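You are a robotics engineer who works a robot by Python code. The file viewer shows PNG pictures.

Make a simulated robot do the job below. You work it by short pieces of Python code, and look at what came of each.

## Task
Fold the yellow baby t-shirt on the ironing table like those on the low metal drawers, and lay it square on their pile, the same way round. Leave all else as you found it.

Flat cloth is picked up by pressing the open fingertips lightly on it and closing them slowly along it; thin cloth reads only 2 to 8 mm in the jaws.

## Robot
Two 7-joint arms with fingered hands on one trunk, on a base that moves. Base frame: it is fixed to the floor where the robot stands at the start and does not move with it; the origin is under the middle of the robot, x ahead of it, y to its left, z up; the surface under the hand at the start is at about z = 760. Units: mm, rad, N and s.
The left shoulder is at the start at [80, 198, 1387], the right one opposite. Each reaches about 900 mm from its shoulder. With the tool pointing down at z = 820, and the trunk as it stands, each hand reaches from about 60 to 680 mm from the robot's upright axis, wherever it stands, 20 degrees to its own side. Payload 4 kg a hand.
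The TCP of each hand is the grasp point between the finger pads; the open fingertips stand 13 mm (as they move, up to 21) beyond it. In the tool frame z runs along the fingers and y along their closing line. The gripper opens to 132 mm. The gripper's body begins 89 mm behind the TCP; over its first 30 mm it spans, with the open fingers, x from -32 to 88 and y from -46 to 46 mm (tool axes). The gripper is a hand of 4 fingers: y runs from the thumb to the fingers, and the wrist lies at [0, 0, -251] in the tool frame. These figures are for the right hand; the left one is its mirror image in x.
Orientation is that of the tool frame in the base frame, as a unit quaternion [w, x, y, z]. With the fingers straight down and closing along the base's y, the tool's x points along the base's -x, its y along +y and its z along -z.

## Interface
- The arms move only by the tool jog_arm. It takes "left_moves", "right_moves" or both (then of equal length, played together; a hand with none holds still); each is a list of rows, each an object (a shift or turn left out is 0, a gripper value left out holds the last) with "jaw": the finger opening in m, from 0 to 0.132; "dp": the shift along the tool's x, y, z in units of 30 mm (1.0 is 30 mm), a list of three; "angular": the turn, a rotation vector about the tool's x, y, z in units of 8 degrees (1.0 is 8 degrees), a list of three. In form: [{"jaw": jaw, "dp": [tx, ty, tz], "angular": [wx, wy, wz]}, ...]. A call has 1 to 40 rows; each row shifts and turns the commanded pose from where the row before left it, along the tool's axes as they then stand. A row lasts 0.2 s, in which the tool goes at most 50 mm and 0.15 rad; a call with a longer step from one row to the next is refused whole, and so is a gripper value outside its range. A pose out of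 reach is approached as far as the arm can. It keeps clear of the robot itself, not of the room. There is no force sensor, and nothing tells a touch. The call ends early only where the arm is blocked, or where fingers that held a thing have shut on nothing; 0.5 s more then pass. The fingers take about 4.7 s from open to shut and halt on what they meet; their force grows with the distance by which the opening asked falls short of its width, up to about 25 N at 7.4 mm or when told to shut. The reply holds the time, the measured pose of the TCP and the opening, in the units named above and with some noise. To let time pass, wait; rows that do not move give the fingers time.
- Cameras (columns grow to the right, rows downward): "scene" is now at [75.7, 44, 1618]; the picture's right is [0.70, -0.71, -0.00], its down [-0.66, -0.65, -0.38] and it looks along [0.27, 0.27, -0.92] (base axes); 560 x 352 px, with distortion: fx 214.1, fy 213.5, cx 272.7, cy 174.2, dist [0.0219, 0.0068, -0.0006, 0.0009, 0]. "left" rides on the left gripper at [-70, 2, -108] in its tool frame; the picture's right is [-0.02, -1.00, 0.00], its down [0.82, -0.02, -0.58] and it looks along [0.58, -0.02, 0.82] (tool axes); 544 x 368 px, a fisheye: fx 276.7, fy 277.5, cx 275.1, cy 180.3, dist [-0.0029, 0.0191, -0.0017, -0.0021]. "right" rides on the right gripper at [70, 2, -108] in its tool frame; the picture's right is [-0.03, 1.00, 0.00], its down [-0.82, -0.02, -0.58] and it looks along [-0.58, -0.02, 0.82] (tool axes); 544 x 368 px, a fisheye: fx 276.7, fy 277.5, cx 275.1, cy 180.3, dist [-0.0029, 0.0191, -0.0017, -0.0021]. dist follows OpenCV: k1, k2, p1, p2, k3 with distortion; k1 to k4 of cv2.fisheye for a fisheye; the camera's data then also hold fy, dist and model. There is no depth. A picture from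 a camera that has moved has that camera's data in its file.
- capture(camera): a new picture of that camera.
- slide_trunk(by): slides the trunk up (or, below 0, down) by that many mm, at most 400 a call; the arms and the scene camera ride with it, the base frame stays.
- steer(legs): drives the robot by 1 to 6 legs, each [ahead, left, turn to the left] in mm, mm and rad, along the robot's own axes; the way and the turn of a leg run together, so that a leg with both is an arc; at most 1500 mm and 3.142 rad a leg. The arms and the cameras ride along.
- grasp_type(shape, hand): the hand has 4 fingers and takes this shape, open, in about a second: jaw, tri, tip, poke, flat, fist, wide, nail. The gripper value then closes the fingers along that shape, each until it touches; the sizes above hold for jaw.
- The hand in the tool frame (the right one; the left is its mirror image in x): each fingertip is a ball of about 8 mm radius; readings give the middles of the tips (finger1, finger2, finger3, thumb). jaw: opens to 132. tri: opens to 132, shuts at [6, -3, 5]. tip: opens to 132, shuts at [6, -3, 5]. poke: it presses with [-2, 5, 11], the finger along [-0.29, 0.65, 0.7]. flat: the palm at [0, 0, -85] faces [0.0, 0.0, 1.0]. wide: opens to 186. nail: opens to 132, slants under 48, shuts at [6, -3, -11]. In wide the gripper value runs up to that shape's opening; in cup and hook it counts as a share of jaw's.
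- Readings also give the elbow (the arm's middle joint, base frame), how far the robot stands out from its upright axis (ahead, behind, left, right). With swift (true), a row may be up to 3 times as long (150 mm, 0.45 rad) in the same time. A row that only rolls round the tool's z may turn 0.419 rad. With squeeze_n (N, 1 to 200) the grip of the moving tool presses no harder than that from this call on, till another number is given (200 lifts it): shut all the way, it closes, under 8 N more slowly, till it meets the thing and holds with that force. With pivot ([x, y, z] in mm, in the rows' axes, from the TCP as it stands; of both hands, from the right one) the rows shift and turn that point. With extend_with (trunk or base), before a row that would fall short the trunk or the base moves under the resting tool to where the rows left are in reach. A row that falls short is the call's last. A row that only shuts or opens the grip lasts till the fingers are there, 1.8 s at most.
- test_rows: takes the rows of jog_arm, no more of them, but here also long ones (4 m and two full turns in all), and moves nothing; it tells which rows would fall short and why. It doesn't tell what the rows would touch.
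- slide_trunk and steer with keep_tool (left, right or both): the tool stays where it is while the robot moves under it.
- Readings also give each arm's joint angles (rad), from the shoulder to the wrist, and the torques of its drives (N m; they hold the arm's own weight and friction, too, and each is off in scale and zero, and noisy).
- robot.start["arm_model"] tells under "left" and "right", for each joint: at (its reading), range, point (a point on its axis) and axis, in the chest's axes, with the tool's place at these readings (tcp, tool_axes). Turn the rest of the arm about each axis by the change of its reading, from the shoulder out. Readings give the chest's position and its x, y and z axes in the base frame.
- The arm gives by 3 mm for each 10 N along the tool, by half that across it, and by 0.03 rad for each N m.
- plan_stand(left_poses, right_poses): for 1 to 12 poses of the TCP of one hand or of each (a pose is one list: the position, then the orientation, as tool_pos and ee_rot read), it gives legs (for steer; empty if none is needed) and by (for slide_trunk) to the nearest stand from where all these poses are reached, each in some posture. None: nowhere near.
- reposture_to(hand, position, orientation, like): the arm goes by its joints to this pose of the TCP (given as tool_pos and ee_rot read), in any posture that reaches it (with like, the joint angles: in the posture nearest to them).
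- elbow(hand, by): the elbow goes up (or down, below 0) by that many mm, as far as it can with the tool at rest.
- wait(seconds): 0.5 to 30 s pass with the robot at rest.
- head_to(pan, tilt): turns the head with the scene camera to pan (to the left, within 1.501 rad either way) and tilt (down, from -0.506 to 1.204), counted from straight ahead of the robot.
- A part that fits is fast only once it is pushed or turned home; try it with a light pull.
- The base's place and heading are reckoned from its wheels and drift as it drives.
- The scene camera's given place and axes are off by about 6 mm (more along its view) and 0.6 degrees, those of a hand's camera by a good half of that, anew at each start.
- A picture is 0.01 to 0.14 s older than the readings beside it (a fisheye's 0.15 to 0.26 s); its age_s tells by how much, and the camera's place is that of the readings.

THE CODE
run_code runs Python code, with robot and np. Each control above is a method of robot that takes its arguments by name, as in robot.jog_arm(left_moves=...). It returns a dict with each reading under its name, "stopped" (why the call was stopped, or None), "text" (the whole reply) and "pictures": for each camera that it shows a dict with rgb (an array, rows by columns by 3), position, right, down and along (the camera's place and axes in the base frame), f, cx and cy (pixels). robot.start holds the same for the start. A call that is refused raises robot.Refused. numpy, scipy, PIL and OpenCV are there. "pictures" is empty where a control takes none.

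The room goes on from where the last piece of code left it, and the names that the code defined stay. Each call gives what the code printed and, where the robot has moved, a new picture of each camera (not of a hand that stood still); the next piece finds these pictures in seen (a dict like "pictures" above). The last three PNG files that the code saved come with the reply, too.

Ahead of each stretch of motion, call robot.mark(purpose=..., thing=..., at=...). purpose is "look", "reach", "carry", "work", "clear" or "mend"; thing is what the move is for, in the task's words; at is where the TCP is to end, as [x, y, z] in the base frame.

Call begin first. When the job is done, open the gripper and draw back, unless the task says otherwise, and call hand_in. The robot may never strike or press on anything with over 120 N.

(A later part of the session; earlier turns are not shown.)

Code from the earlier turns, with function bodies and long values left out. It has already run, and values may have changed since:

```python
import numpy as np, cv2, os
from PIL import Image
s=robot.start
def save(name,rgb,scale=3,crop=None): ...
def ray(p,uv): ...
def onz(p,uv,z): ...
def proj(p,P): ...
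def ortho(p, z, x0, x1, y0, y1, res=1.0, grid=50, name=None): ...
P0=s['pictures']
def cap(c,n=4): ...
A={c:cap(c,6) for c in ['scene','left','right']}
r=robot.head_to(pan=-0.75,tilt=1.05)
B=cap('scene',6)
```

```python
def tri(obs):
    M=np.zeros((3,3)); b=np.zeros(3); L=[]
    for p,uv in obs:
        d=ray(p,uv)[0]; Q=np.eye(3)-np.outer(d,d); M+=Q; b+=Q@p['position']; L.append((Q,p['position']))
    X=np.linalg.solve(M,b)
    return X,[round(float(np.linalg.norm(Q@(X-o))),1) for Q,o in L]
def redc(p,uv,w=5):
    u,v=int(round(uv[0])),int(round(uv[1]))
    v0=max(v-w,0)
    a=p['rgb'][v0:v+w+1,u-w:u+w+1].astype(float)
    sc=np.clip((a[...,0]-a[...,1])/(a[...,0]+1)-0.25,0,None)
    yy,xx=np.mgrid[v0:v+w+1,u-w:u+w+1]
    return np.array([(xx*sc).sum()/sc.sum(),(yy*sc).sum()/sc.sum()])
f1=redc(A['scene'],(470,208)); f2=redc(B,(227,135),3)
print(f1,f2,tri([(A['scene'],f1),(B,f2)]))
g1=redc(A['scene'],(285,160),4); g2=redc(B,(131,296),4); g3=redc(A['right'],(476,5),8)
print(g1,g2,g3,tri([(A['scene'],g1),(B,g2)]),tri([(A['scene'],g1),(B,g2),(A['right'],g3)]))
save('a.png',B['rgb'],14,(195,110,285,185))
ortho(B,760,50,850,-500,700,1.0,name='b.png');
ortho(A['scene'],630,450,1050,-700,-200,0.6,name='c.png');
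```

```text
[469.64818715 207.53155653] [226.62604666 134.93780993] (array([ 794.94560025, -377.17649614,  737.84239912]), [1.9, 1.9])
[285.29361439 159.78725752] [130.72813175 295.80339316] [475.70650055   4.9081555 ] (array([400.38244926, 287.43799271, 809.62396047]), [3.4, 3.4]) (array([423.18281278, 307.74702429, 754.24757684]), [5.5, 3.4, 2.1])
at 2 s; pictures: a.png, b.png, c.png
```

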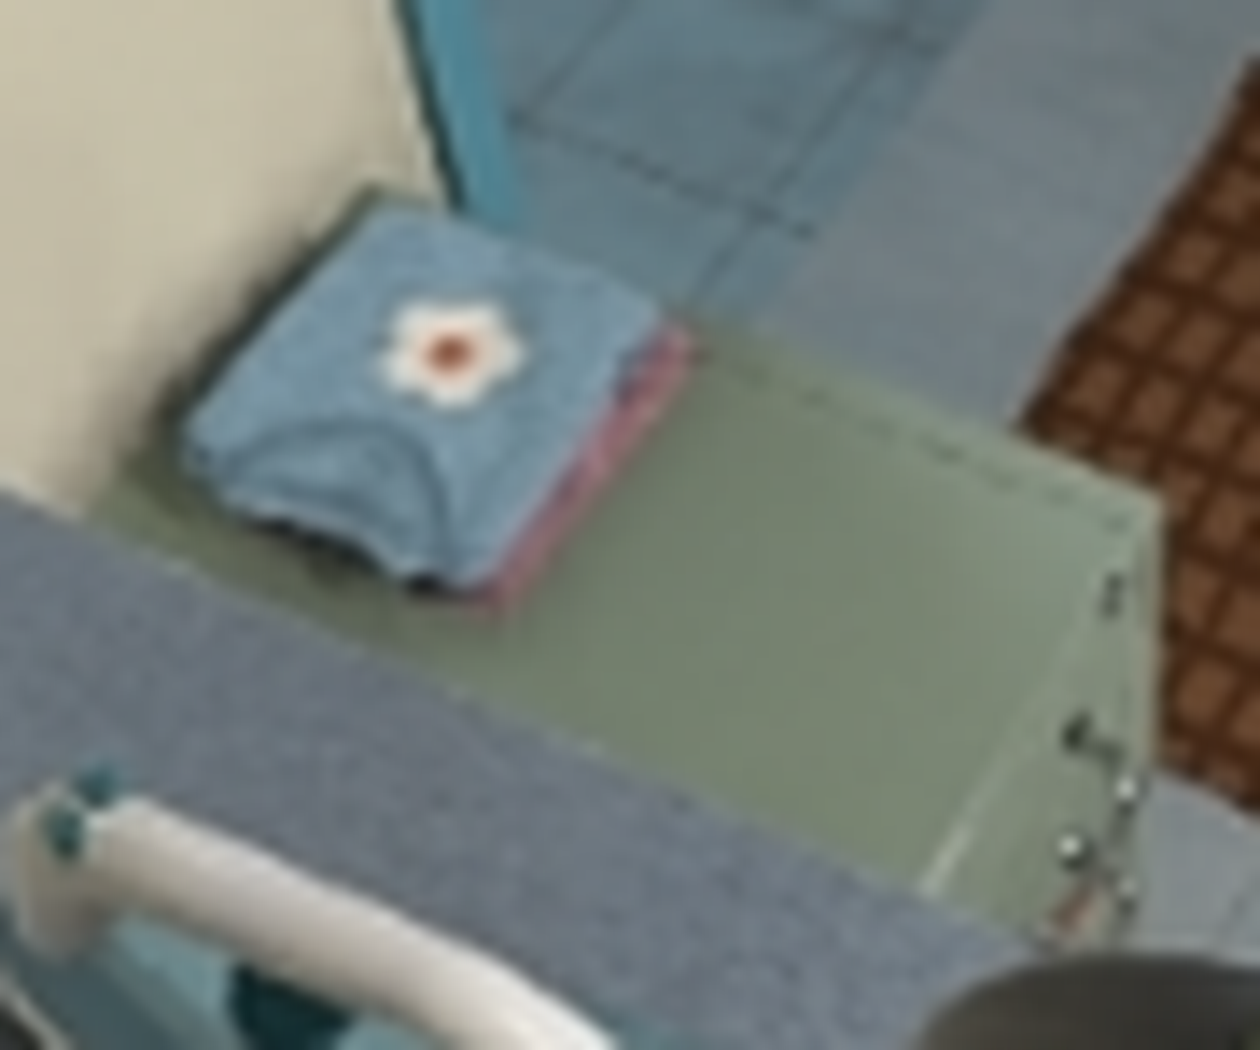

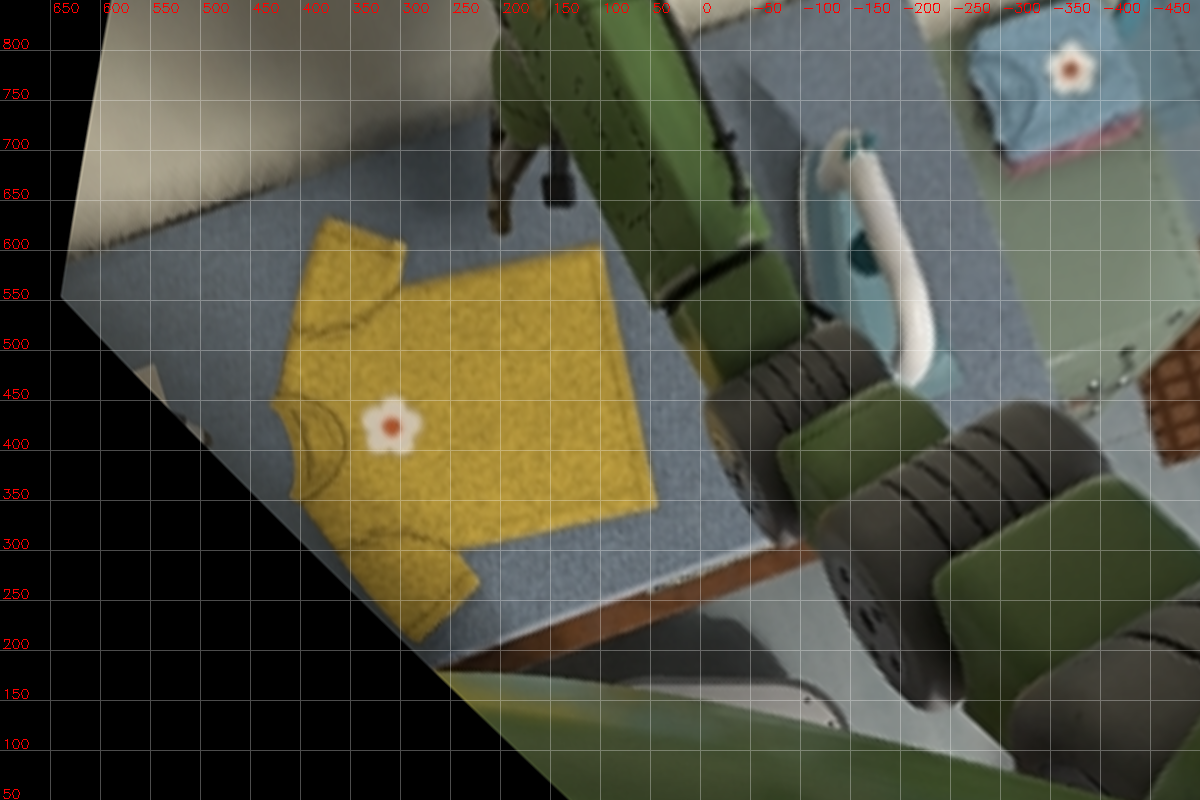

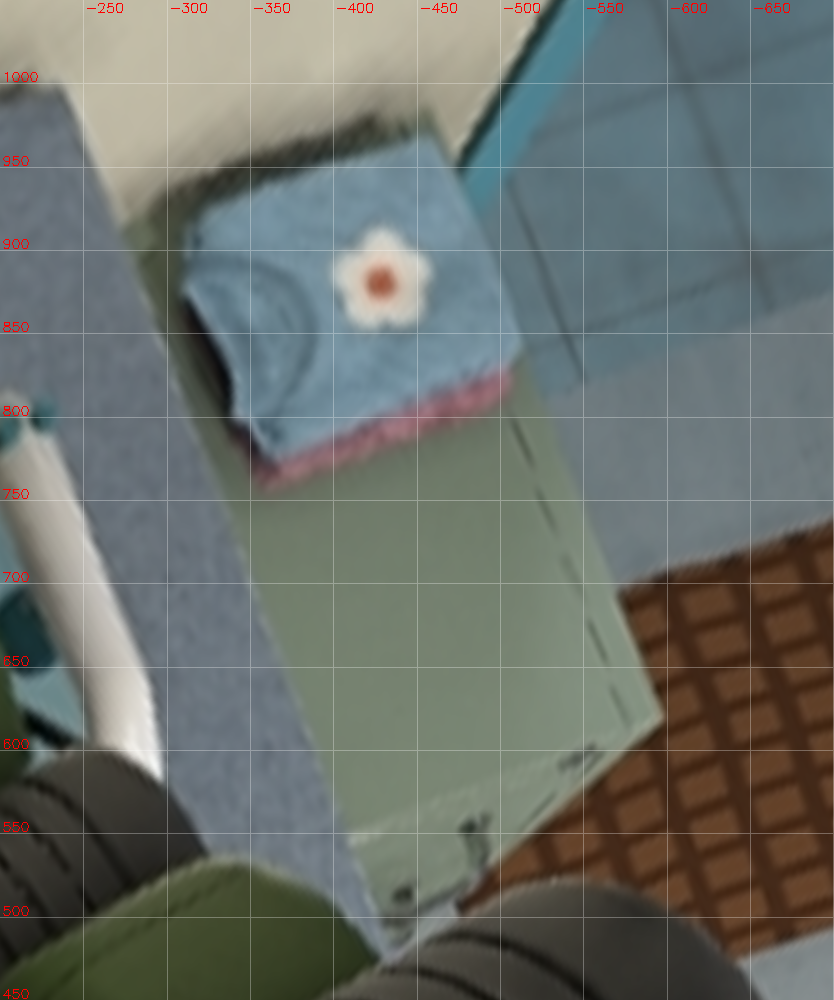

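```python
from scipy.spatial.transform import Rotation as Rot, Slerp
from scipy.interpolate import PchipInterpolator, CubicSpline
def q2R(q): return Rot.from_quat([q[1],q[2],q[3],q[0]])
def R2q(R): q=R.as_quat(); return [float(q[3]),float(q[0]),float(q[1]),float(q[2])]
DOWN=Rot.from_matrix(np.diag([-1.,1,-1]))
def ori(yaw,tilt=0,tdir=0):
    # yaw deg about vertical; tilt deg: the wrist leans toward the horizontal direction tdir (deg)
    R=Rot.from_euler('z',yaw,degrees=True)*DOWN
    a=np.radians(tdir); ax=np.array([-np.sin(a),np.cos(a),0])
    return Rot.from_rotvec(ax*np.radians(tilt))*R
last=r
cmd={h:(np.array(r[h+'_tool_pos'],float),q2R(r[h+'_ee_rot'])) for h in ['left','right']}
def sync(r,hands=('left','right')):
    for h in hands: cmd[h]=(np.array(r[h+'_tool_pos'],float),q2R(r[h+'_ee_rot']))
def rows_from(h,poses,jaws=None):
    p,R=cmd[h]; out=[]
    for i,(p2,R2) in enumerate(poses):
        row={'dp':[float(x) for x in R.inv().apply(np.asarray(p2,float)-p)/30],
             'angular':[float(x) for x in (R.inv()*R2).as_rotvec()/np.radians(8)]}
        if jaws is not None and jaws[i] is not None: row['jaw']=float(jaws[i])/1000
        out.append(row); p,R=np.asarray(p2,float),R2
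    return out
def ease(n,a=0.25):
    t=(np.arange(n)+0.5)/n; v=np.minimum(1,np.minimum(t,1-t)/a)**0.8; s_=np.cumsum(v); return s_/s_[-1]
def path(h,wps,n,knots=None,a=0.25):
    P=[cmd[h][0]]+[np.asarray(w[0],float) for w in wps]; Rs=[cmd[h][1]]
    for w in wps: Rs.append(w[1] if w[1] is not None else Rs[-1])
    if knots is None:
        d=[max(np.linalg.norm(P[i+1]-P[i]),300*(Rs[i].inv()*Rs[i+1]).magnitude(),1e-3) for i in range(len(wps))]
        knots=np.r_[0,np.cumsum(d)]
    knots=np.asarray(knots,float)/knots[-1]
    f=PchipInterpolator(knots,np.array(P)); sl=Slerp(knots,Rot.concatenate(Rs))
    return [(f(t),sl(min(t,1.0))) for t in ease(n,a)]
def brief(r):
    print('t',r['clock'],'stopped',r['stopped'],'base',r['robot x, y, heading'],'chest',r['chest position'])
    for h in ['left','right']:
        R=q2R(r[h+'_ee_rot'])
        print(h,r[h+'_tool_pos'],'err',np.round(np.array(r[h+'_tool_pos'])-cmd[h][0],1),'rot err',np.round((R*cmd[h][1].inv()).as_rotvec(),3),'w',r[h+'_width'],'q',r[h+'_joint angles'],'tq',r[h+'_joint torques'])
def go(L=None,Rr=None,jl=None,jr=None,test=False,quiet=False,**kw):
    global last
    a={}
    if L is not None: a['left_moves']=rows_from('left',L,jl)
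    if Rr is not None: a['right_moves']=rows_from('right',Rr,jr)
    if test:
        for k,v in a.items(): print(k,len(v),'max step',round(max(np.linalg.norm(x['dp']) for x in v)*30,1),'max turn',round(max(np.linalg.norm(x['angular']) for x in v)*np.radians(8),3))
        t=robot.test_rows(**a); print(t['text']); return t
    r=robot.jog_arm(**a,**kw); last=r
    if L is not None: cmd['left']=(np.asarray(L[-1][0],float),L[-1][1])
    if Rr is not None: cmd['right']=(np.asarray(Rr[-1][0],float),Rr[-1][1])
    if not quiet or r['stopped']: brief(r)
    if r['stopped']: print(r['text'][:600]); sync(r)
    return r
# iron handle height
print('iron knob',tri([(A['scene'],(412.7,188.3)),(B,(199.7,169.2)),(A['right'],(59,216))]))
print('iron knob2',tri([(A['scene'],(419.4,189.5)),(B,(201.7,166)),(A['right'],(70,209))]))
print('iron knob alt',tri([(A['scene'],(412.7,188.3)),(A['right'],(70,209))]),tri([(A['scene'],(419.4,189.5)),(A['right'],(59,216))]))
print('handle rear',onz(A['right'],[(5,62)],890),onz(B,[(240,188)],890))
pr=path('right',[((545,-150,985),ori(-5)),((590,-370,900),ori(-8))],16)
go(Rr=pr,test=True)
```

```text
iron knob (array([ 589.64196363, -131.02528392,  912.93374096]), [6.3, 1.0, 6.3])
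iron knob2 (array([ 616.58675393, -153.03158761,  882.93221067]), [3.4, 3.3, 1.0])
iron knob alt (array([ 599.58316996, -134.45777918,  894.95199961]), [4.0, 4.0]) (array([ 606.83209233, -151.74047369,  899.74624466]), [2.8, 2.8])
handle rear [[ 454.5706893  -152.82602026  890.        ]] [[ 430.75348185 -200.22971951  890.        ]]
right_moves 16 max step 38.0 max turn 0.015
every row is in reach
right fingertips at the last pose, as now bent (base frame): [[582.0, -295.0, 895.0], [617.0, -300.0, 895.0], [597.0, -446.0, 895.0], [561.0, -441.0, 894.0]]
at 2 s; pictures: scene
```

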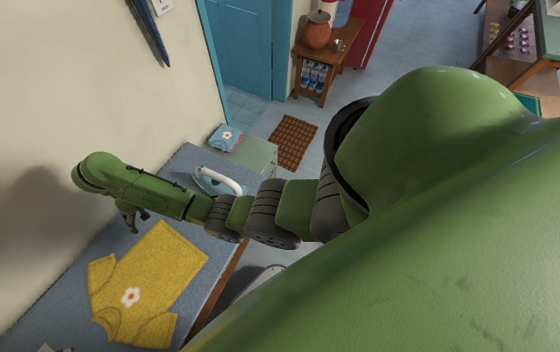

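```python
pr=path('right',[((550,-150,985),ori(-2,4,180)),((590,-330,965),ori(-3,9,180)),((630,-410,880),ori(0,12,180))],18)
t=go(Rr=pr,test=True)
if 'every row is in reach' in t['text']:
    robot.mark(purpose="look",thing="folded shirts on the low metal drawers",at=[630,-410,880])
    r=go(Rr=pr)
    C=cap('right',6); Cs=cap('scene',4)
    save('a.png',C['rgb'],3)
```

```text
right_moves 18 max step 40.0 max turn 0.023
every row is in reach
right fingertips at the last pose, as now bent (base frame): [[613.0, -337.0, 871.0], [648.0, -337.0, 879.0], [648.0, -485.0, 879.0], [613.0, -485.0, 871.0]]
t 6.7 stopped None base [-1.5, 2.1, 0.003] chest [2.9, -0.4, 1387.0]
left [307.3, 430.7, 989.4] err [ 0.  -1.3  0.5] rot err [ 0.002  0.    -0.   ] w 131.7 q [0.803, -0.665, 1.358, 1.302, 1.103, -2.648, 1.871] tq [-0.52, 4.67, 10.88, 6.89, 0.17, -0.03, -0.22]
right [629.4, -410.4, 879.6] err [-0.6 -0.4 -0.4] rot err [ 0.004  0.001 -0.004] w 131.7 q [0.407, 0.712, -0.133, 1.068, 2.688, 1.752, 0.627] tq [-0.29, 17.99, 13.97, 3.4, 0.04, 0.1, 0.01]
at 7 s; pictures: scene, right, a.png
```

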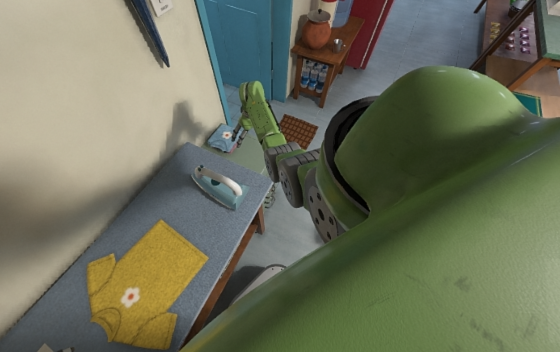

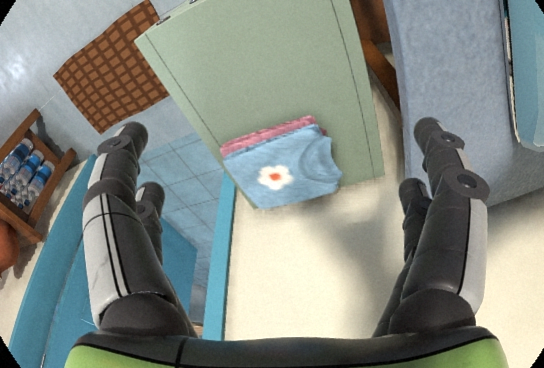

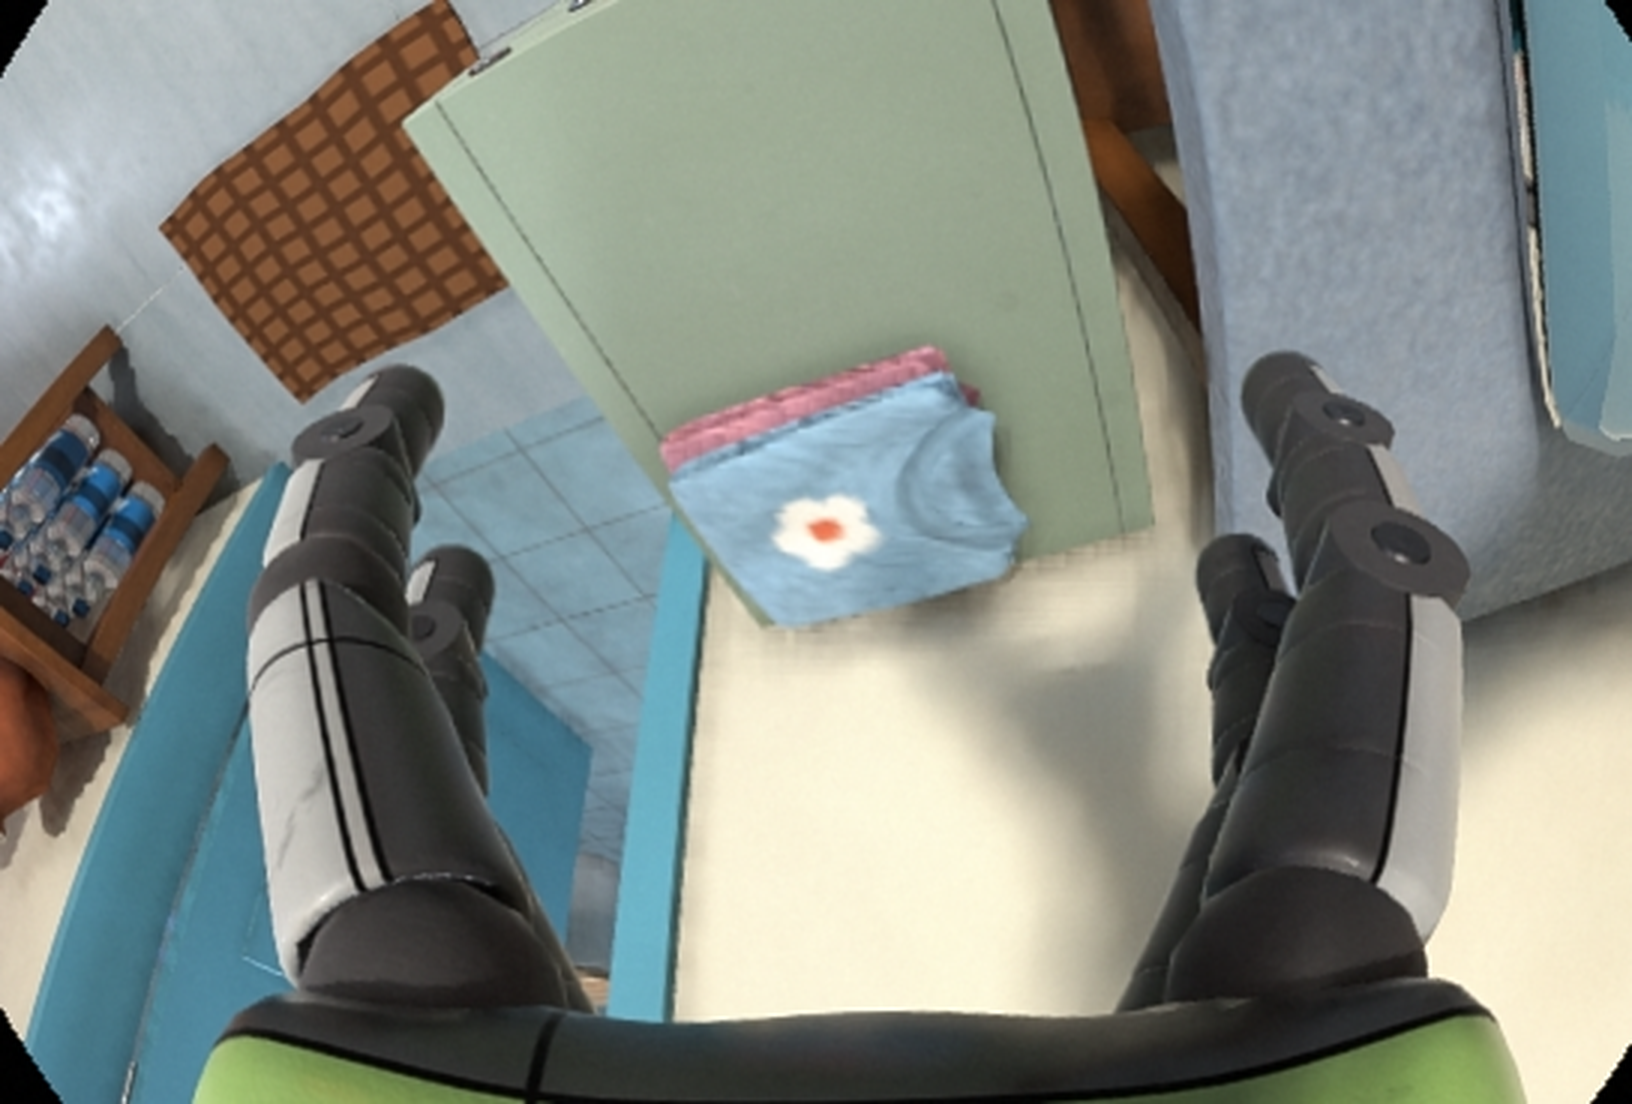

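```python
C=cap('right',12)
f3=redc(C,(275,176),6)
X,e=tri([(A['scene'],f1),(B,f2),(C,f3)]); print(X,e)
print(tri([(A['scene'],f1),(C,f3)]),tri([(B,f2),(C,f3)]))
print('drawer corner',tri([(A['scene'],(482.5,282.5)),(B,(277.5,145)),(C,(134.5,40.3))]))
im=Image.fromarray(C['rgb']).crop((205,100,360,220)).rotate(180).resize((1550,1200),Image.LANCZOS); im.save('a.png')
ortho(C,X[2],680,960,-540,-240,0.3,grid=20,name='b.png');
ortho(C,X[2]-30,450,1000,-650,-150,0.6,name='c.png');
```

```text
[ 865.41063677 -414.8158415   653.77540712] [4.5, 5.6, 4.7]
(array([ 859.90323437, -416.1625024 ,  660.0824512 ]), [3.3, 3.3]) (array([ 879.13350194, -416.05641906,  641.34577002]), [3.8, 3.8])
drawer corner (array([ 634.11658999, -606.38001703,  608.44522874]), [7.0, 5.4, 2.3])
at 7 s; pictures: a.png, b.png, c.png
```

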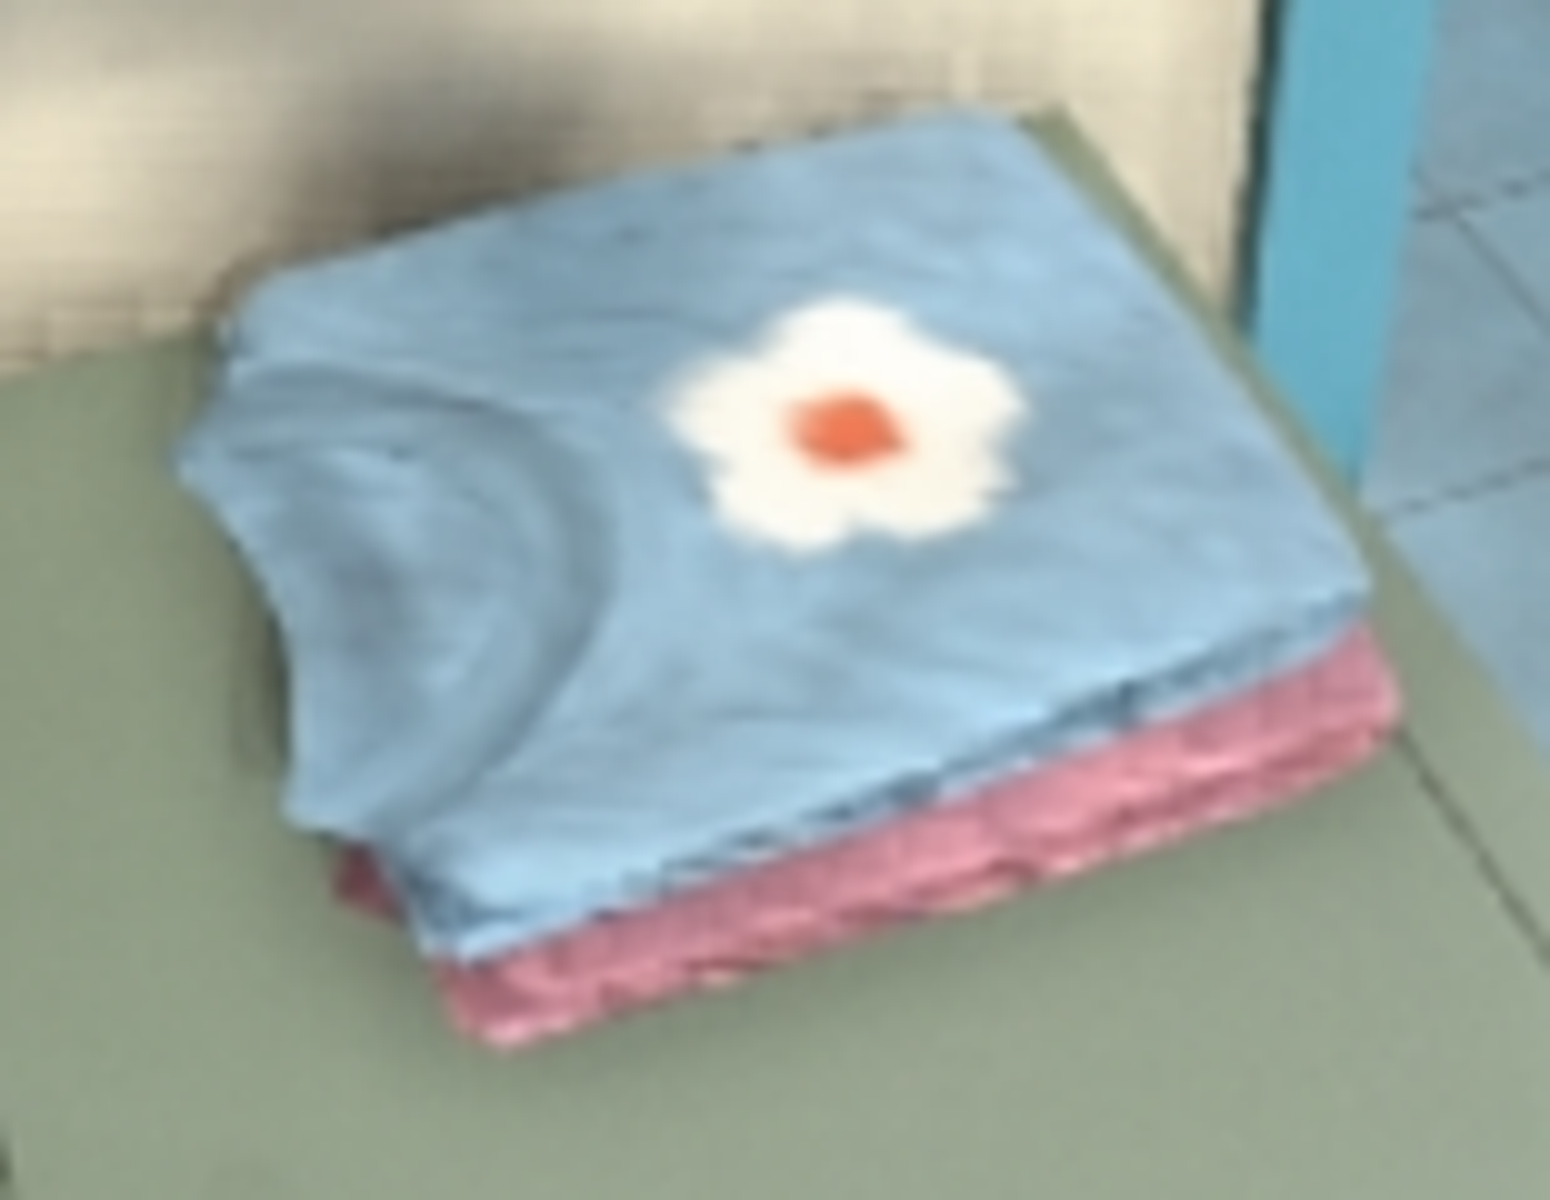

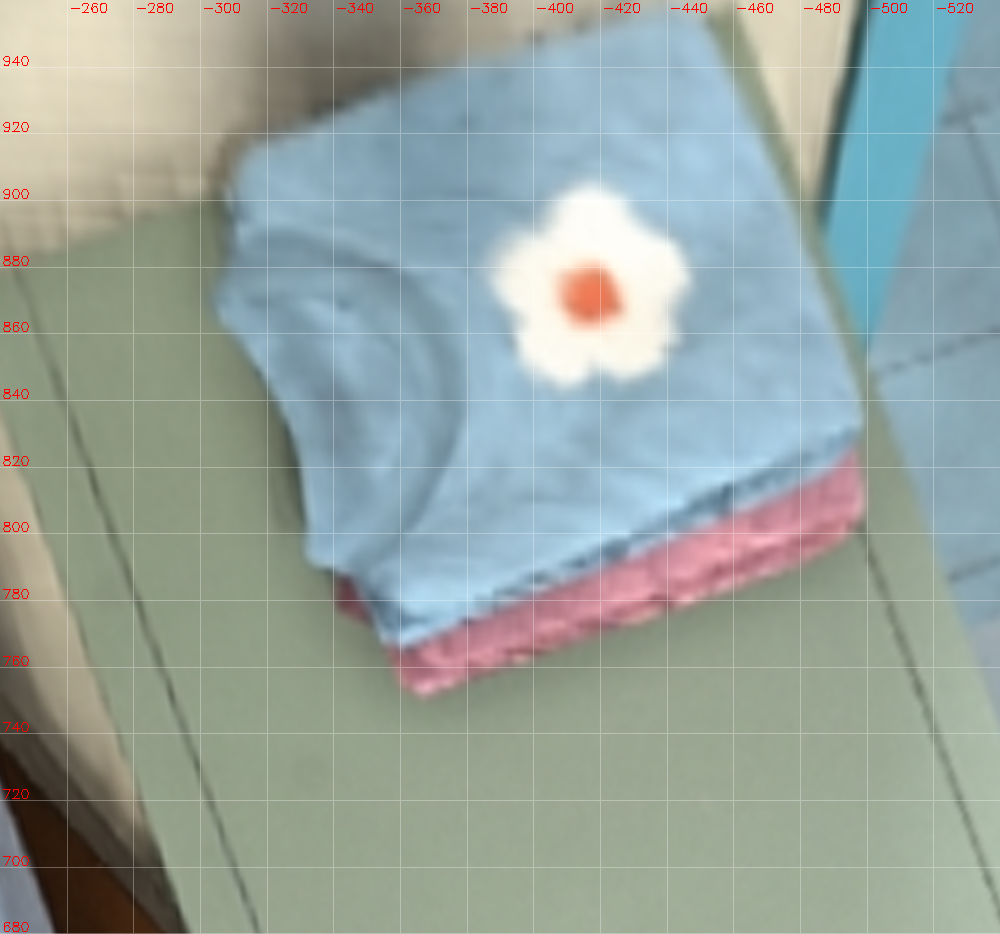

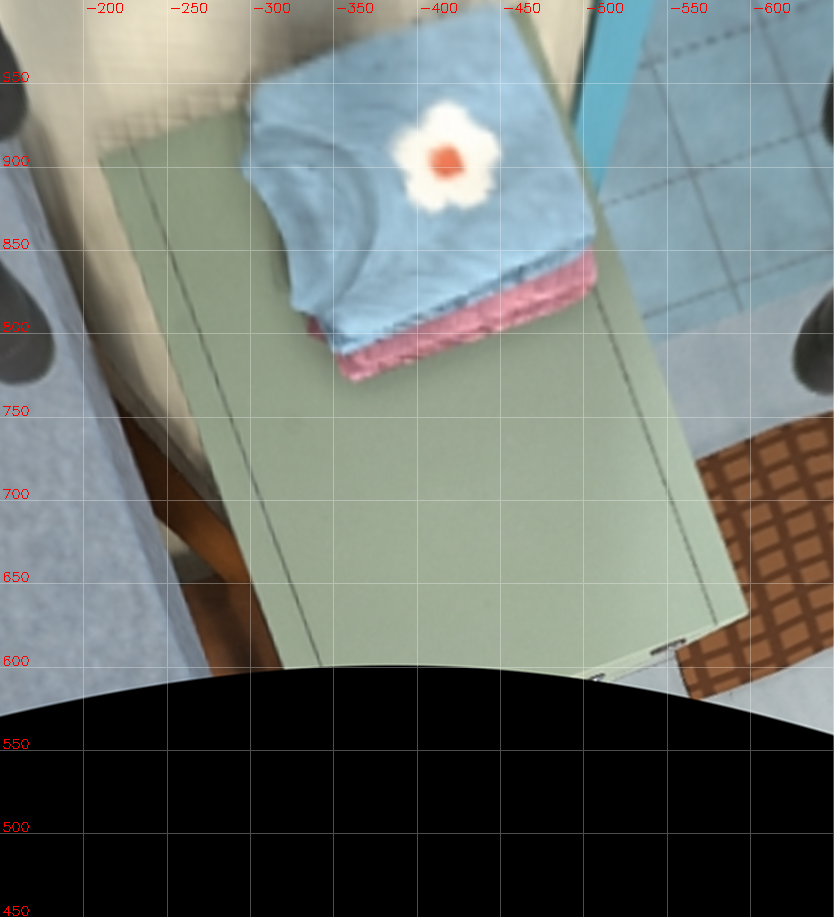

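```python
ortho(A['left'],0,-1500,800,-1600,1000,2.2,grid=200,name='a.png');
ortho(Cs,0,-600,1500,-2000,400,2.0,grid=200,name='b.png');
save('c.png',Cs['rgb'],6,(170,100,340,330))
AM=robot.start['arm_model']
def fk(h,q):
    m=AM[h]; T=np.eye(4); pts=[]
    for i in range(7):
        p=np.array(m['point'][i]); a=np.array(m['axis'][i]); a=a/np.linalg.norm(a)
        pts.append(T[:3,:3]@p+T[:3,3])
        R=Rot.from_rotvec(a*(q[i]-m['at'][i])).as_matrix(); S=np.eye(4); S[:3,:3]=R; S[:3,3]=p-R@p; T=T@S
    return T[:3,:3]@np.array(m['tcp'])+T[:3,3], T[:3,:3]@np.array(m['tool_axes']).T, np.array(pts)
print(fk('right',r['right_joint angles'])[0]+r['chest position'],r['right_tool_pos'])
for uv in [(470,134),(479,172),(531,217),(543,180),(520,116)]:
    print(uv,onz(A['left'],[uv],0).round(),onz(A['left'],[uv],300).round())
```

```text
[ 628.53353044 -411.34317741  881.32033463] [629.4, -410.4, 879.6]
(470, 134) [[ -82. -584.    0.]] [[  44. -306.  300.]]
(479, 172) [[-310. -767.    0.]] [[-122. -438.  300.]]
(531, 217) [[ -704. -1632.     0.]] [[ -408. -1067.   300.]]
(543, 180) [[ -347. -1493.     0.]] [[-149. -966.  300.]]
(520, 116) [[  69. -925.    0.]] [[ 153. -554.  300.]]
at 7 s; pictures: a.png, b.png, c.png
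```

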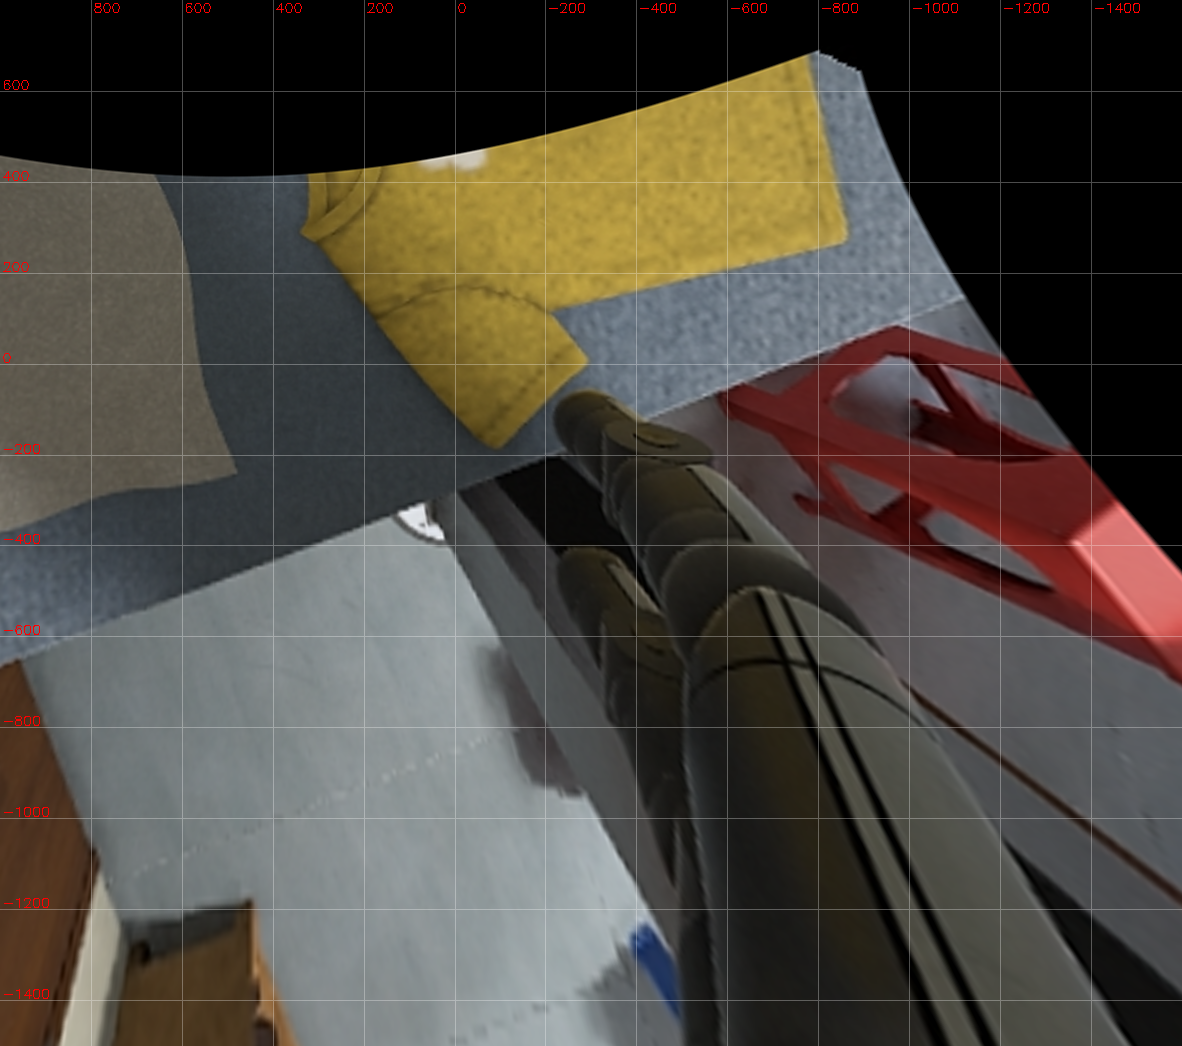

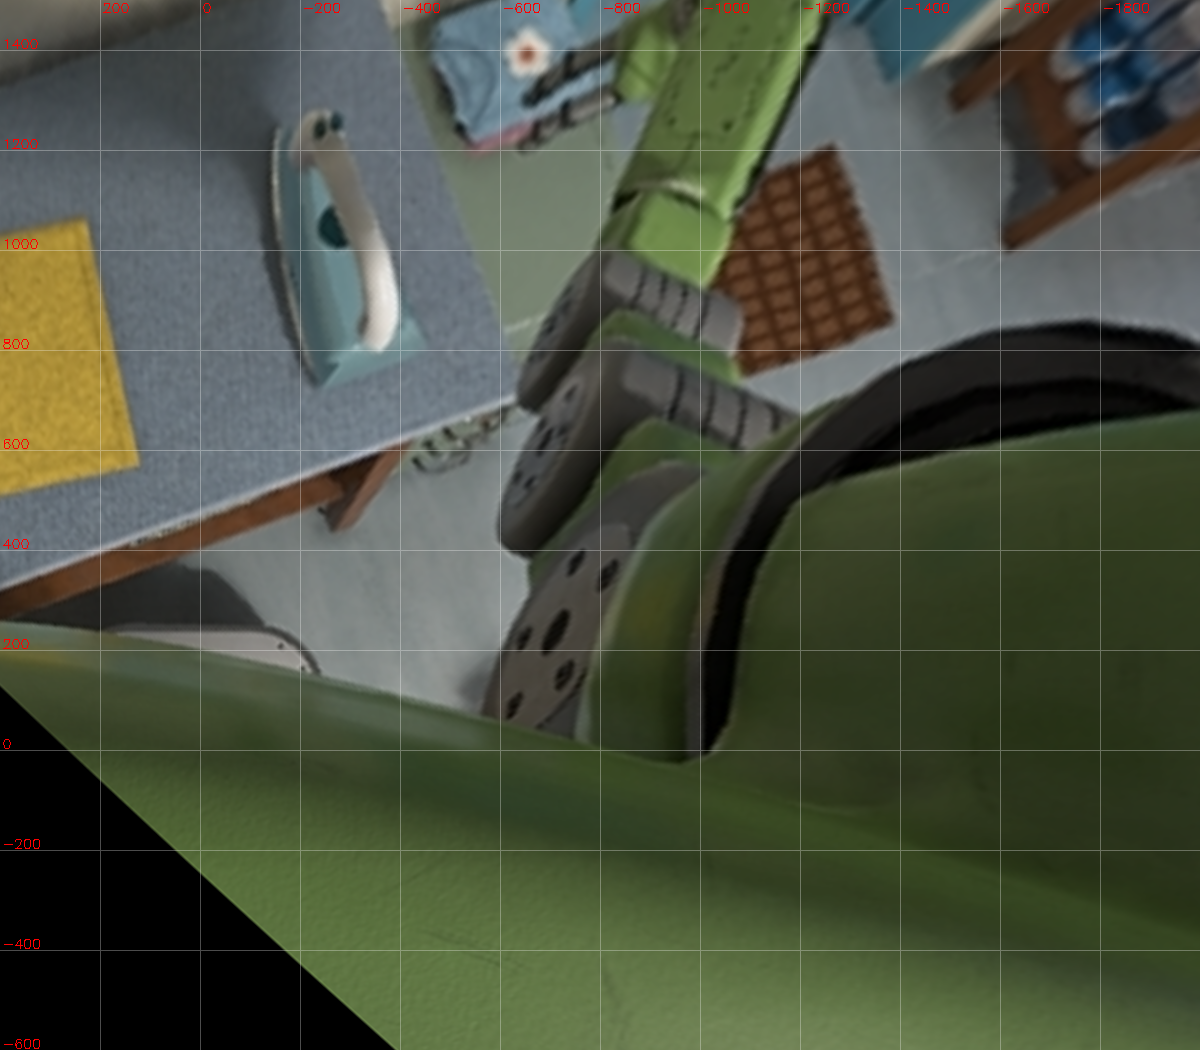

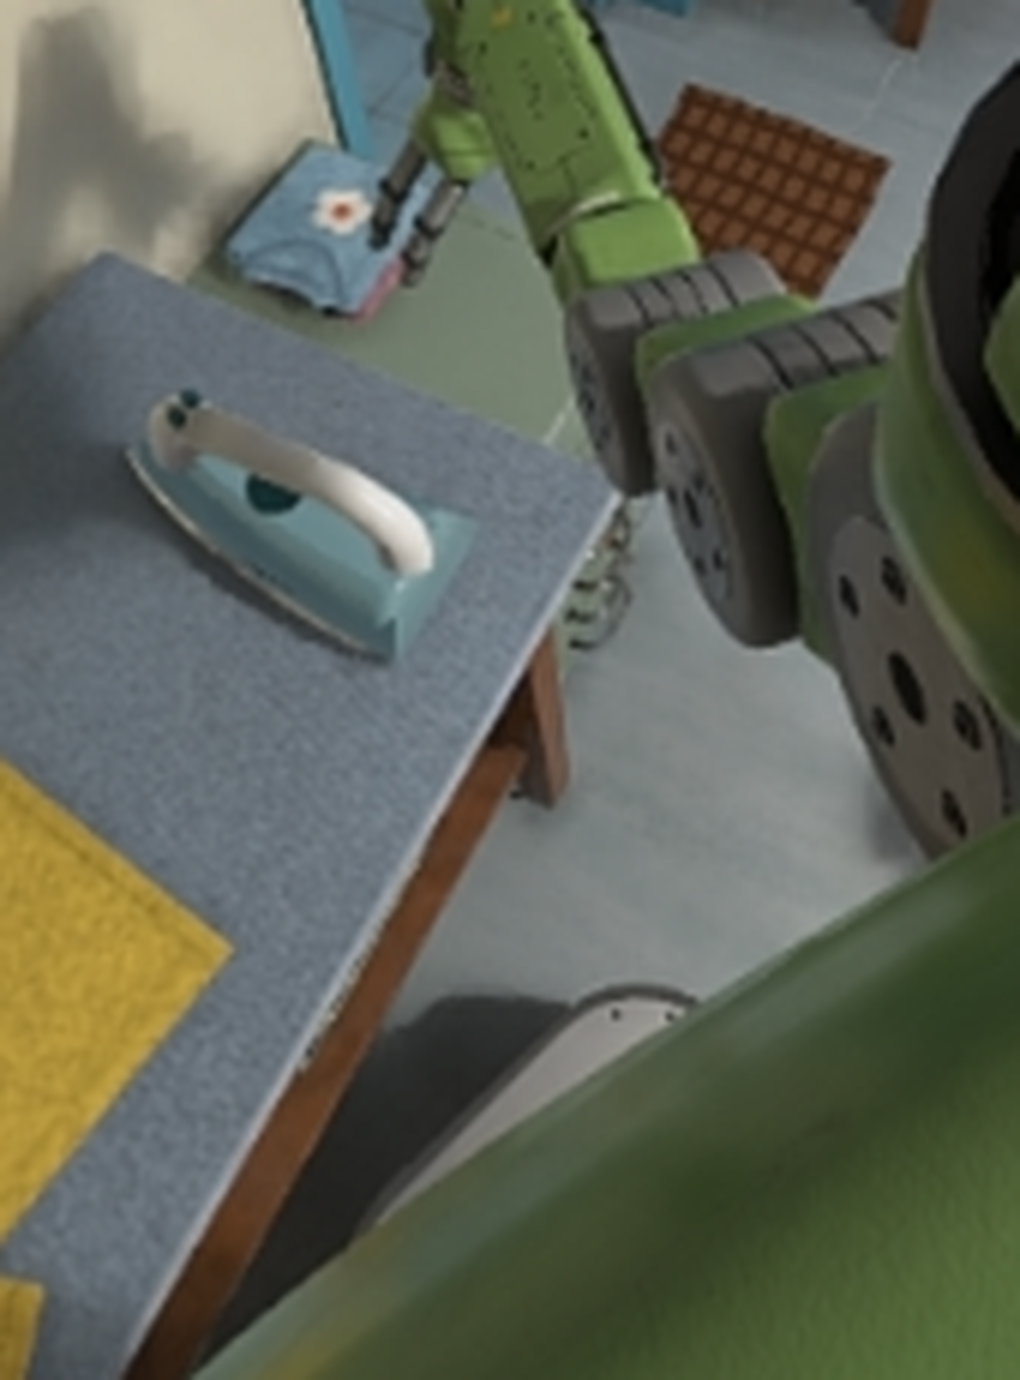

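```python
from scipy.optimize import least_squares
TH=np.radians(20.7); Nn=np.array([np.cos(TH),np.sin(TH),0]); Tt=np.array([-np.sin(TH),np.cos(TH),0])
def W(n,t,z): return n*Nn+t*Tt+np.array([0,0,z])
def NT(p): p=np.asarray(p,float); return np.stack([p[...,:2]@Nn[:2],p[...,:2]@Tt[:2]],-1)
def ik(h,p,R,q0,base,zc):
    Rb=Rot.from_euler('z',base[2]); pl=Rb.inv().apply(np.asarray(p)-np.array([base[0],base[1],zc]))-np.array([4,0,0]); Rl=(Rb.inv()*R)
    rg=np.array(AM[h]['range']); q0=np.clip(q0,rg[:,0]+1e-3,rg[:,1]-1e-3)
    def f(q):
        a,b,_=fk(h,q); return np.r_[(a-pl),200*(Rot.from_matrix(b)*Rl.inv()).as_rotvec(),2*(q-q0)]
    s_=least_squares(f,q0,bounds=(rg[:,0],rg[:,1])); return s_.x,np.linalg.norm(s_.fun[:6])
pts={'hemA':(344,35),'hemB':(607,96),'slA1':(263,210),'slA2':(205,272),'colA':(350,403),'colB':(447,426),'slB2':(634,369),'gripR':(397.6,78.2),'gripL':(333.2,355.8),'grey':(188,448),'grey2':(388,502),'iron':(435,-150),'iron2':(660,-100)}
for k,v in pts.items(): print(k,NT(np.array(v)).round())
base=(*W(30,70,0)[:2],TH)
for zc in [1387,1287]:
  for h,t0,yaws in [('left',215,[-77,103]),('right',-68,[103,-77])]:
    for yw in yaws:
        q=np.array(r[h+'_joint angles']); print(zc,h,yw)
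        y0=20
        for a in np.linspace(0,1,6): q,e=ik(h,W(420,t0,900),ori(y0+(yw-y0)*a),q,base,zc)
        for (n,z,tl) in [(420,775,0),(380,950,-10),(340,1080,-15),(470,930,0),(610,775,15)]:
            q,e=ik(h,W(n,t0,z),ori(yw+(7 if n>440 or z>1000 else 0),tl,20.7),q,base,zc); print('   ',n,z,q.round(2),round(e,1))
```

```text
hemA [334. -89.]
hemB [ 602. -125.]
slA1 [320. 103.]
slA2 [288. 182.]
colA [470. 253.]
colB [569. 240.]
slB2 [724. 121.]
gripR [400. -67.]
gripL [437. 215.]
grey [334. 353.]
grey2 [540. 332.]
iron [ 354. -294.]
iron2 [ 582. -327.]
1387 left -77
    420 775 [-0.17 -0.39  0.62  1.29  0.58 -1.84  0.61] 0.0
    380 950 [-0.22 -0.86  1.01  1.8   0.76 -2.23  0.87] 0.0
    340 1080 [-0.3  -1.15  1.32  2.08  1.03 -2.65  1.36] 0.1
    470 930 [-0.14 -0.35  0.93  1.35  0.98 -2.5   1.11] 0.0
    610 775 [-0.09  0.98 -0.21  0.33  0.48 -1.54  0.52] 18.9
1387 left 103
    420 775 [ 0.05 -0.67  1.66  0.03  0.56 -1.15  3.  ] 55.5
    380 950 [ 0.26 -1.15  1.02  1.83  0.83 -1.64  3.  ] 89.0
    340 1080 [ 0.6  -1.15  0.54  2.57  1.11 -1.87  3.  ] 109.4
    470 930 [ 0.18 -1.09  1.66  0.92  0.77 -1.47  3.  ] 113.3
    610 775 [ 0.04  1.25 -0.45  0.03  0.58 -1.09  3.  ] 77.6
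1387 right 103
    420 775 [-0.2  -0.25  0.33  1.49  2.52  1.92 -0.29] 0.0
    380 950 [-0.27 -0.7   0.78  1.94  2.2   2.37 -0.51] 0.0
    340 1080 [-0.36 -1.15  1.34  2.06  1.93  2.66 -0.8 ] 0.1
    470 930 [-0.17 -0.36  0.95  1.33  2.17  2.49 -0.79] 0.0
    610 775 [-0.11  0.98 -0.21  0.33  2.72  1.54 -0.34] 19.2
1387 right -77
    420 775 [-0.19 -0.05 -0.07  1.73  2.49  1.98  2.82] 0.0
    380 950 [-0.26 -0.49  0.46  2.14  2.08  2.54  2.5 ] 0.1
    340 1080 [-0.36 -1.08  1.27  2.09  1.82  2.78  2.23] 0.1
    470 930 [-0.17 -0.3   0.84  1.41  2.12  2.55  2.3 ] 0.0
    610 775 [-0.11  0.98 -0.21  0.33  2.72  1.54  2.8 ] 19.2
1287 left -77
    420 775 [-0.16 -0.5   0.83  1.47  0.82 -2.26  0.84] 0.0
    380 950 [-0.22 -1.03  1.44  1.74  1.03 -2.61  1.14] 0.0
    340 1080 [-0.29 -1.15  1.43  2.21  1.21 -2.86  1.51] 42.1
    470 930 [-0.14 -0.5   1.44  1.13  1.3  -2.86  1.43] 0.1
    610 775 [-0.09  0.71  0.24  0.49  0.74 -2.1   0.8 ] 0.2
1287 left 103
    420 775 [ 0.14 -1.15  1.66  0.86  0.69 -1.44  3.  ] 82.0
    380 950 [ 0.37 -1.15  0.84  2.26  0.96 -1.81  3.  ] 115.3
    340 1080 [ 0.69 -1.15  0.76  2.57  1.31 -2.04  3.  ] 150.2
    470 930 [ 0.23 -1.15  1.66  1.23  0.88 -1.69  3.  ] 142.6
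    610 775 [ 0.06  1.39 -0.45  0.03  0.67 -1.38  3.  ] 98.2
1287 right 103
    420 775 [-0.2  -0.72  1.25  1.12  2.46  2.04 -0.36] 0.0
    380 950 [-0.27 -1.15  1.58  1.65  2.14  2.46 -0.58] 0.0
    340 1080 [-0.35 -1.15  1.45  2.18  1.74  2.86 -1.01] 42.2
    470 930 [-0.17 -0.5   1.43  1.12  1.84  2.86 -1.12] 0.1
    610 775 [-0.11  0.72  0.24  0.48  2.45  2.1  -0.6 ] 0.2
1287 right -77
    420 775 [-0.19 -0.5   0.83  1.47  2.33  2.26  2.66] 0.0
    380 950 [-0.27 -1.03  1.45  1.73  2.02  2.61  2.45] 0.0
    340 1080 [-0.35 -1.15  1.45  2.18  1.74  2.86  2.13] 42.2
    470 930 [-0.17 -0.5   1.43  1.12  1.84  2.86  2.03] 0.1
    610 775 [-0.11  0.72  0.24  0.48  2.45  2.1   2.55] 0.2
at 7 s; pictures: none, as the robot has not moved
```

```python
pr=path('right',[((565,-385,950),ori(15,8,180)),((430,-245,985),ori(55,2,180)),((345,-137,950),ori(82))],19)
pl=path('left',[((382,145,950),ori(-98))],19)
t=go(pl,pr,test=True)
if t['text'].count('every row is in reach')>=1 and 'short' not in t['text']:
    robot.mark(purpose="reach",thing="yellow baby t-shirt",at=[398,78,950])
    j=[50]+[None]*18
    r=go(pl,pr,j,j)
    tgt=W(55,70,0); b=r['robot x, y, heading']; dth=TH-b[2]
    d=Rot.from_euler('z',-(b[2]+dth/2)).apply([tgt[0]-b[0],tgt[1]-b[1],0])/np.sinc(dth/2/np.pi)
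    print(d,dth)
    r=robot.steer(legs=[[float(d[0]),float(d[1]),float(dth)]]); sync(r); brief(r)
    r=robot.head_to(pan=0,tilt=1.2); print(r['text'])
```

```text
left_moves 19 max step 20.2 max turn 0.116
right_moves 19 max step 30.5 max turn 0.102
every row is in reach
left fingertips at the last pose, as now bent (base frame): [[452.0, 116.0, 946.0], [457.0, 152.0, 946.0], [310.0, 172.0, 945.0], [305.0, 137.0, 945.0]]
right fingertips at the last pose, as now bent (base frame): [[268.0, -145.0, 945.0], [273.0, -110.0, 945.0], [420.0, -130.0, 945.0], [415.0, -166.0, 945.0]]
t 11.8 stopped None base [-1.5, 2.1, 0.003] chest [1.4, -0.1, 1390.4]
left [380.9, 144.3, 950.5] err [-1.1 -0.7  0.5] rot err [ 0.003 -0.    -0.003] w 50.0 q [-0.178, -0.524, 0.913, 1.625, 1.15, -2.707, 1.189] tq [-0.21, 3.93, 9.52, 7.15, 0.24, -0.05, -0.23]
right [343.6, -137.4, 950.2] err [-1.4 -0.4  0.2] rot err [-0.  0. -0.] w 50.0 q [-0.227, -0.595, 0.833, 1.801, 1.925, 2.773, -0.85] tq [-0.93, 2.47, 11.17, 3.69, 0.05, 0.2, 0.07]
[42.97115787 76.75286081  0.        ] 0.3582831551628262
t 13.8 stopped None base [32.5, 84.7, 0.349] chest [31.6, 83.9, 1390.4]
left [338.7, 349.1, 950.3] err [0. 0. 0.] rot err [0. 0. 0.] w 50.0 q [-0.18, -0.522, 0.915, 1.623, 1.15, -2.707, 1.19] tq [-0.57, 4.15, 9.43, 6.92, 0.22, -0.03, -0.24]
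right [400.1, 71.8, 950.3] err [0. 0. 0.] rot err [0. 0. 0.] w 50.0 q [-0.227, -0.595, 0.833, 1.801, 1.925, 2.773, -0.85] tq [-0.95, 2.4, 11.11, 3.85, -0.06, 0.16, 0.04]
clock: 15.3
left_tool_pos: [338.8, 348.1, 950.5]
left_ee_rot: [-0.001, 0.63, 0.777, 0.001]
left_width: 50.0
left_shape: jaw
left_fingertips: [[-18.4, 32.7, 5.3], [17.6, 33.2, 4.8], [18.0, -33.2, 4.5], [-18.6, -33.5, 5.3]]
left_joint angles: [-0.18, -0.522, 0.915, 1.623, 1.15, -2.707, 1.19]
left_joint torques: [-0.62, 4.25, 9.36, 6.82, 0.18, -0.04, -0.23]
left_elbow: [51.0, 297.0, 1104.0]
right_tool_pos: [400.1, 70.8, 950.3]
right_ee_rot: [0.0, 0.778, -0.629, 0.0]
right_width: 50.0
right_shape: jaw
right_fingertips: [[18.2, 33.0, 4.6], [-18.7, 32.5, 5.3], [-18.0, -32.5, 5.2], [18.1, -32.4, 4.4]]
right_joint angles: [-0.227, -0.595, 0.833, 1.801, 1.925, 2.773, -0.85]
right_joint torques: [-0.48, 2.29, 11.49, 3.91, -0.02, 0.24, -0.05]
right_elbow: [157.0, -87.0, 1097.0]
trunk travel left (down, up): [-800.0, 40.0]
robot x, y, heading: [32.5, 84.7, 0.349]
stands out: [450.0, 280.0, 280.0, 280.0]
chest position: [31.6, 82.5, 1390.4]
chest axes: [[0.9393, 0.343, -0.001], [-0.343, 0.9393, 0.0], [0.0009, 0.0003, 1.0]]
head pan, tilt: [-0.002, 1.199]
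at 15 s; pictures: scene, right, left
```

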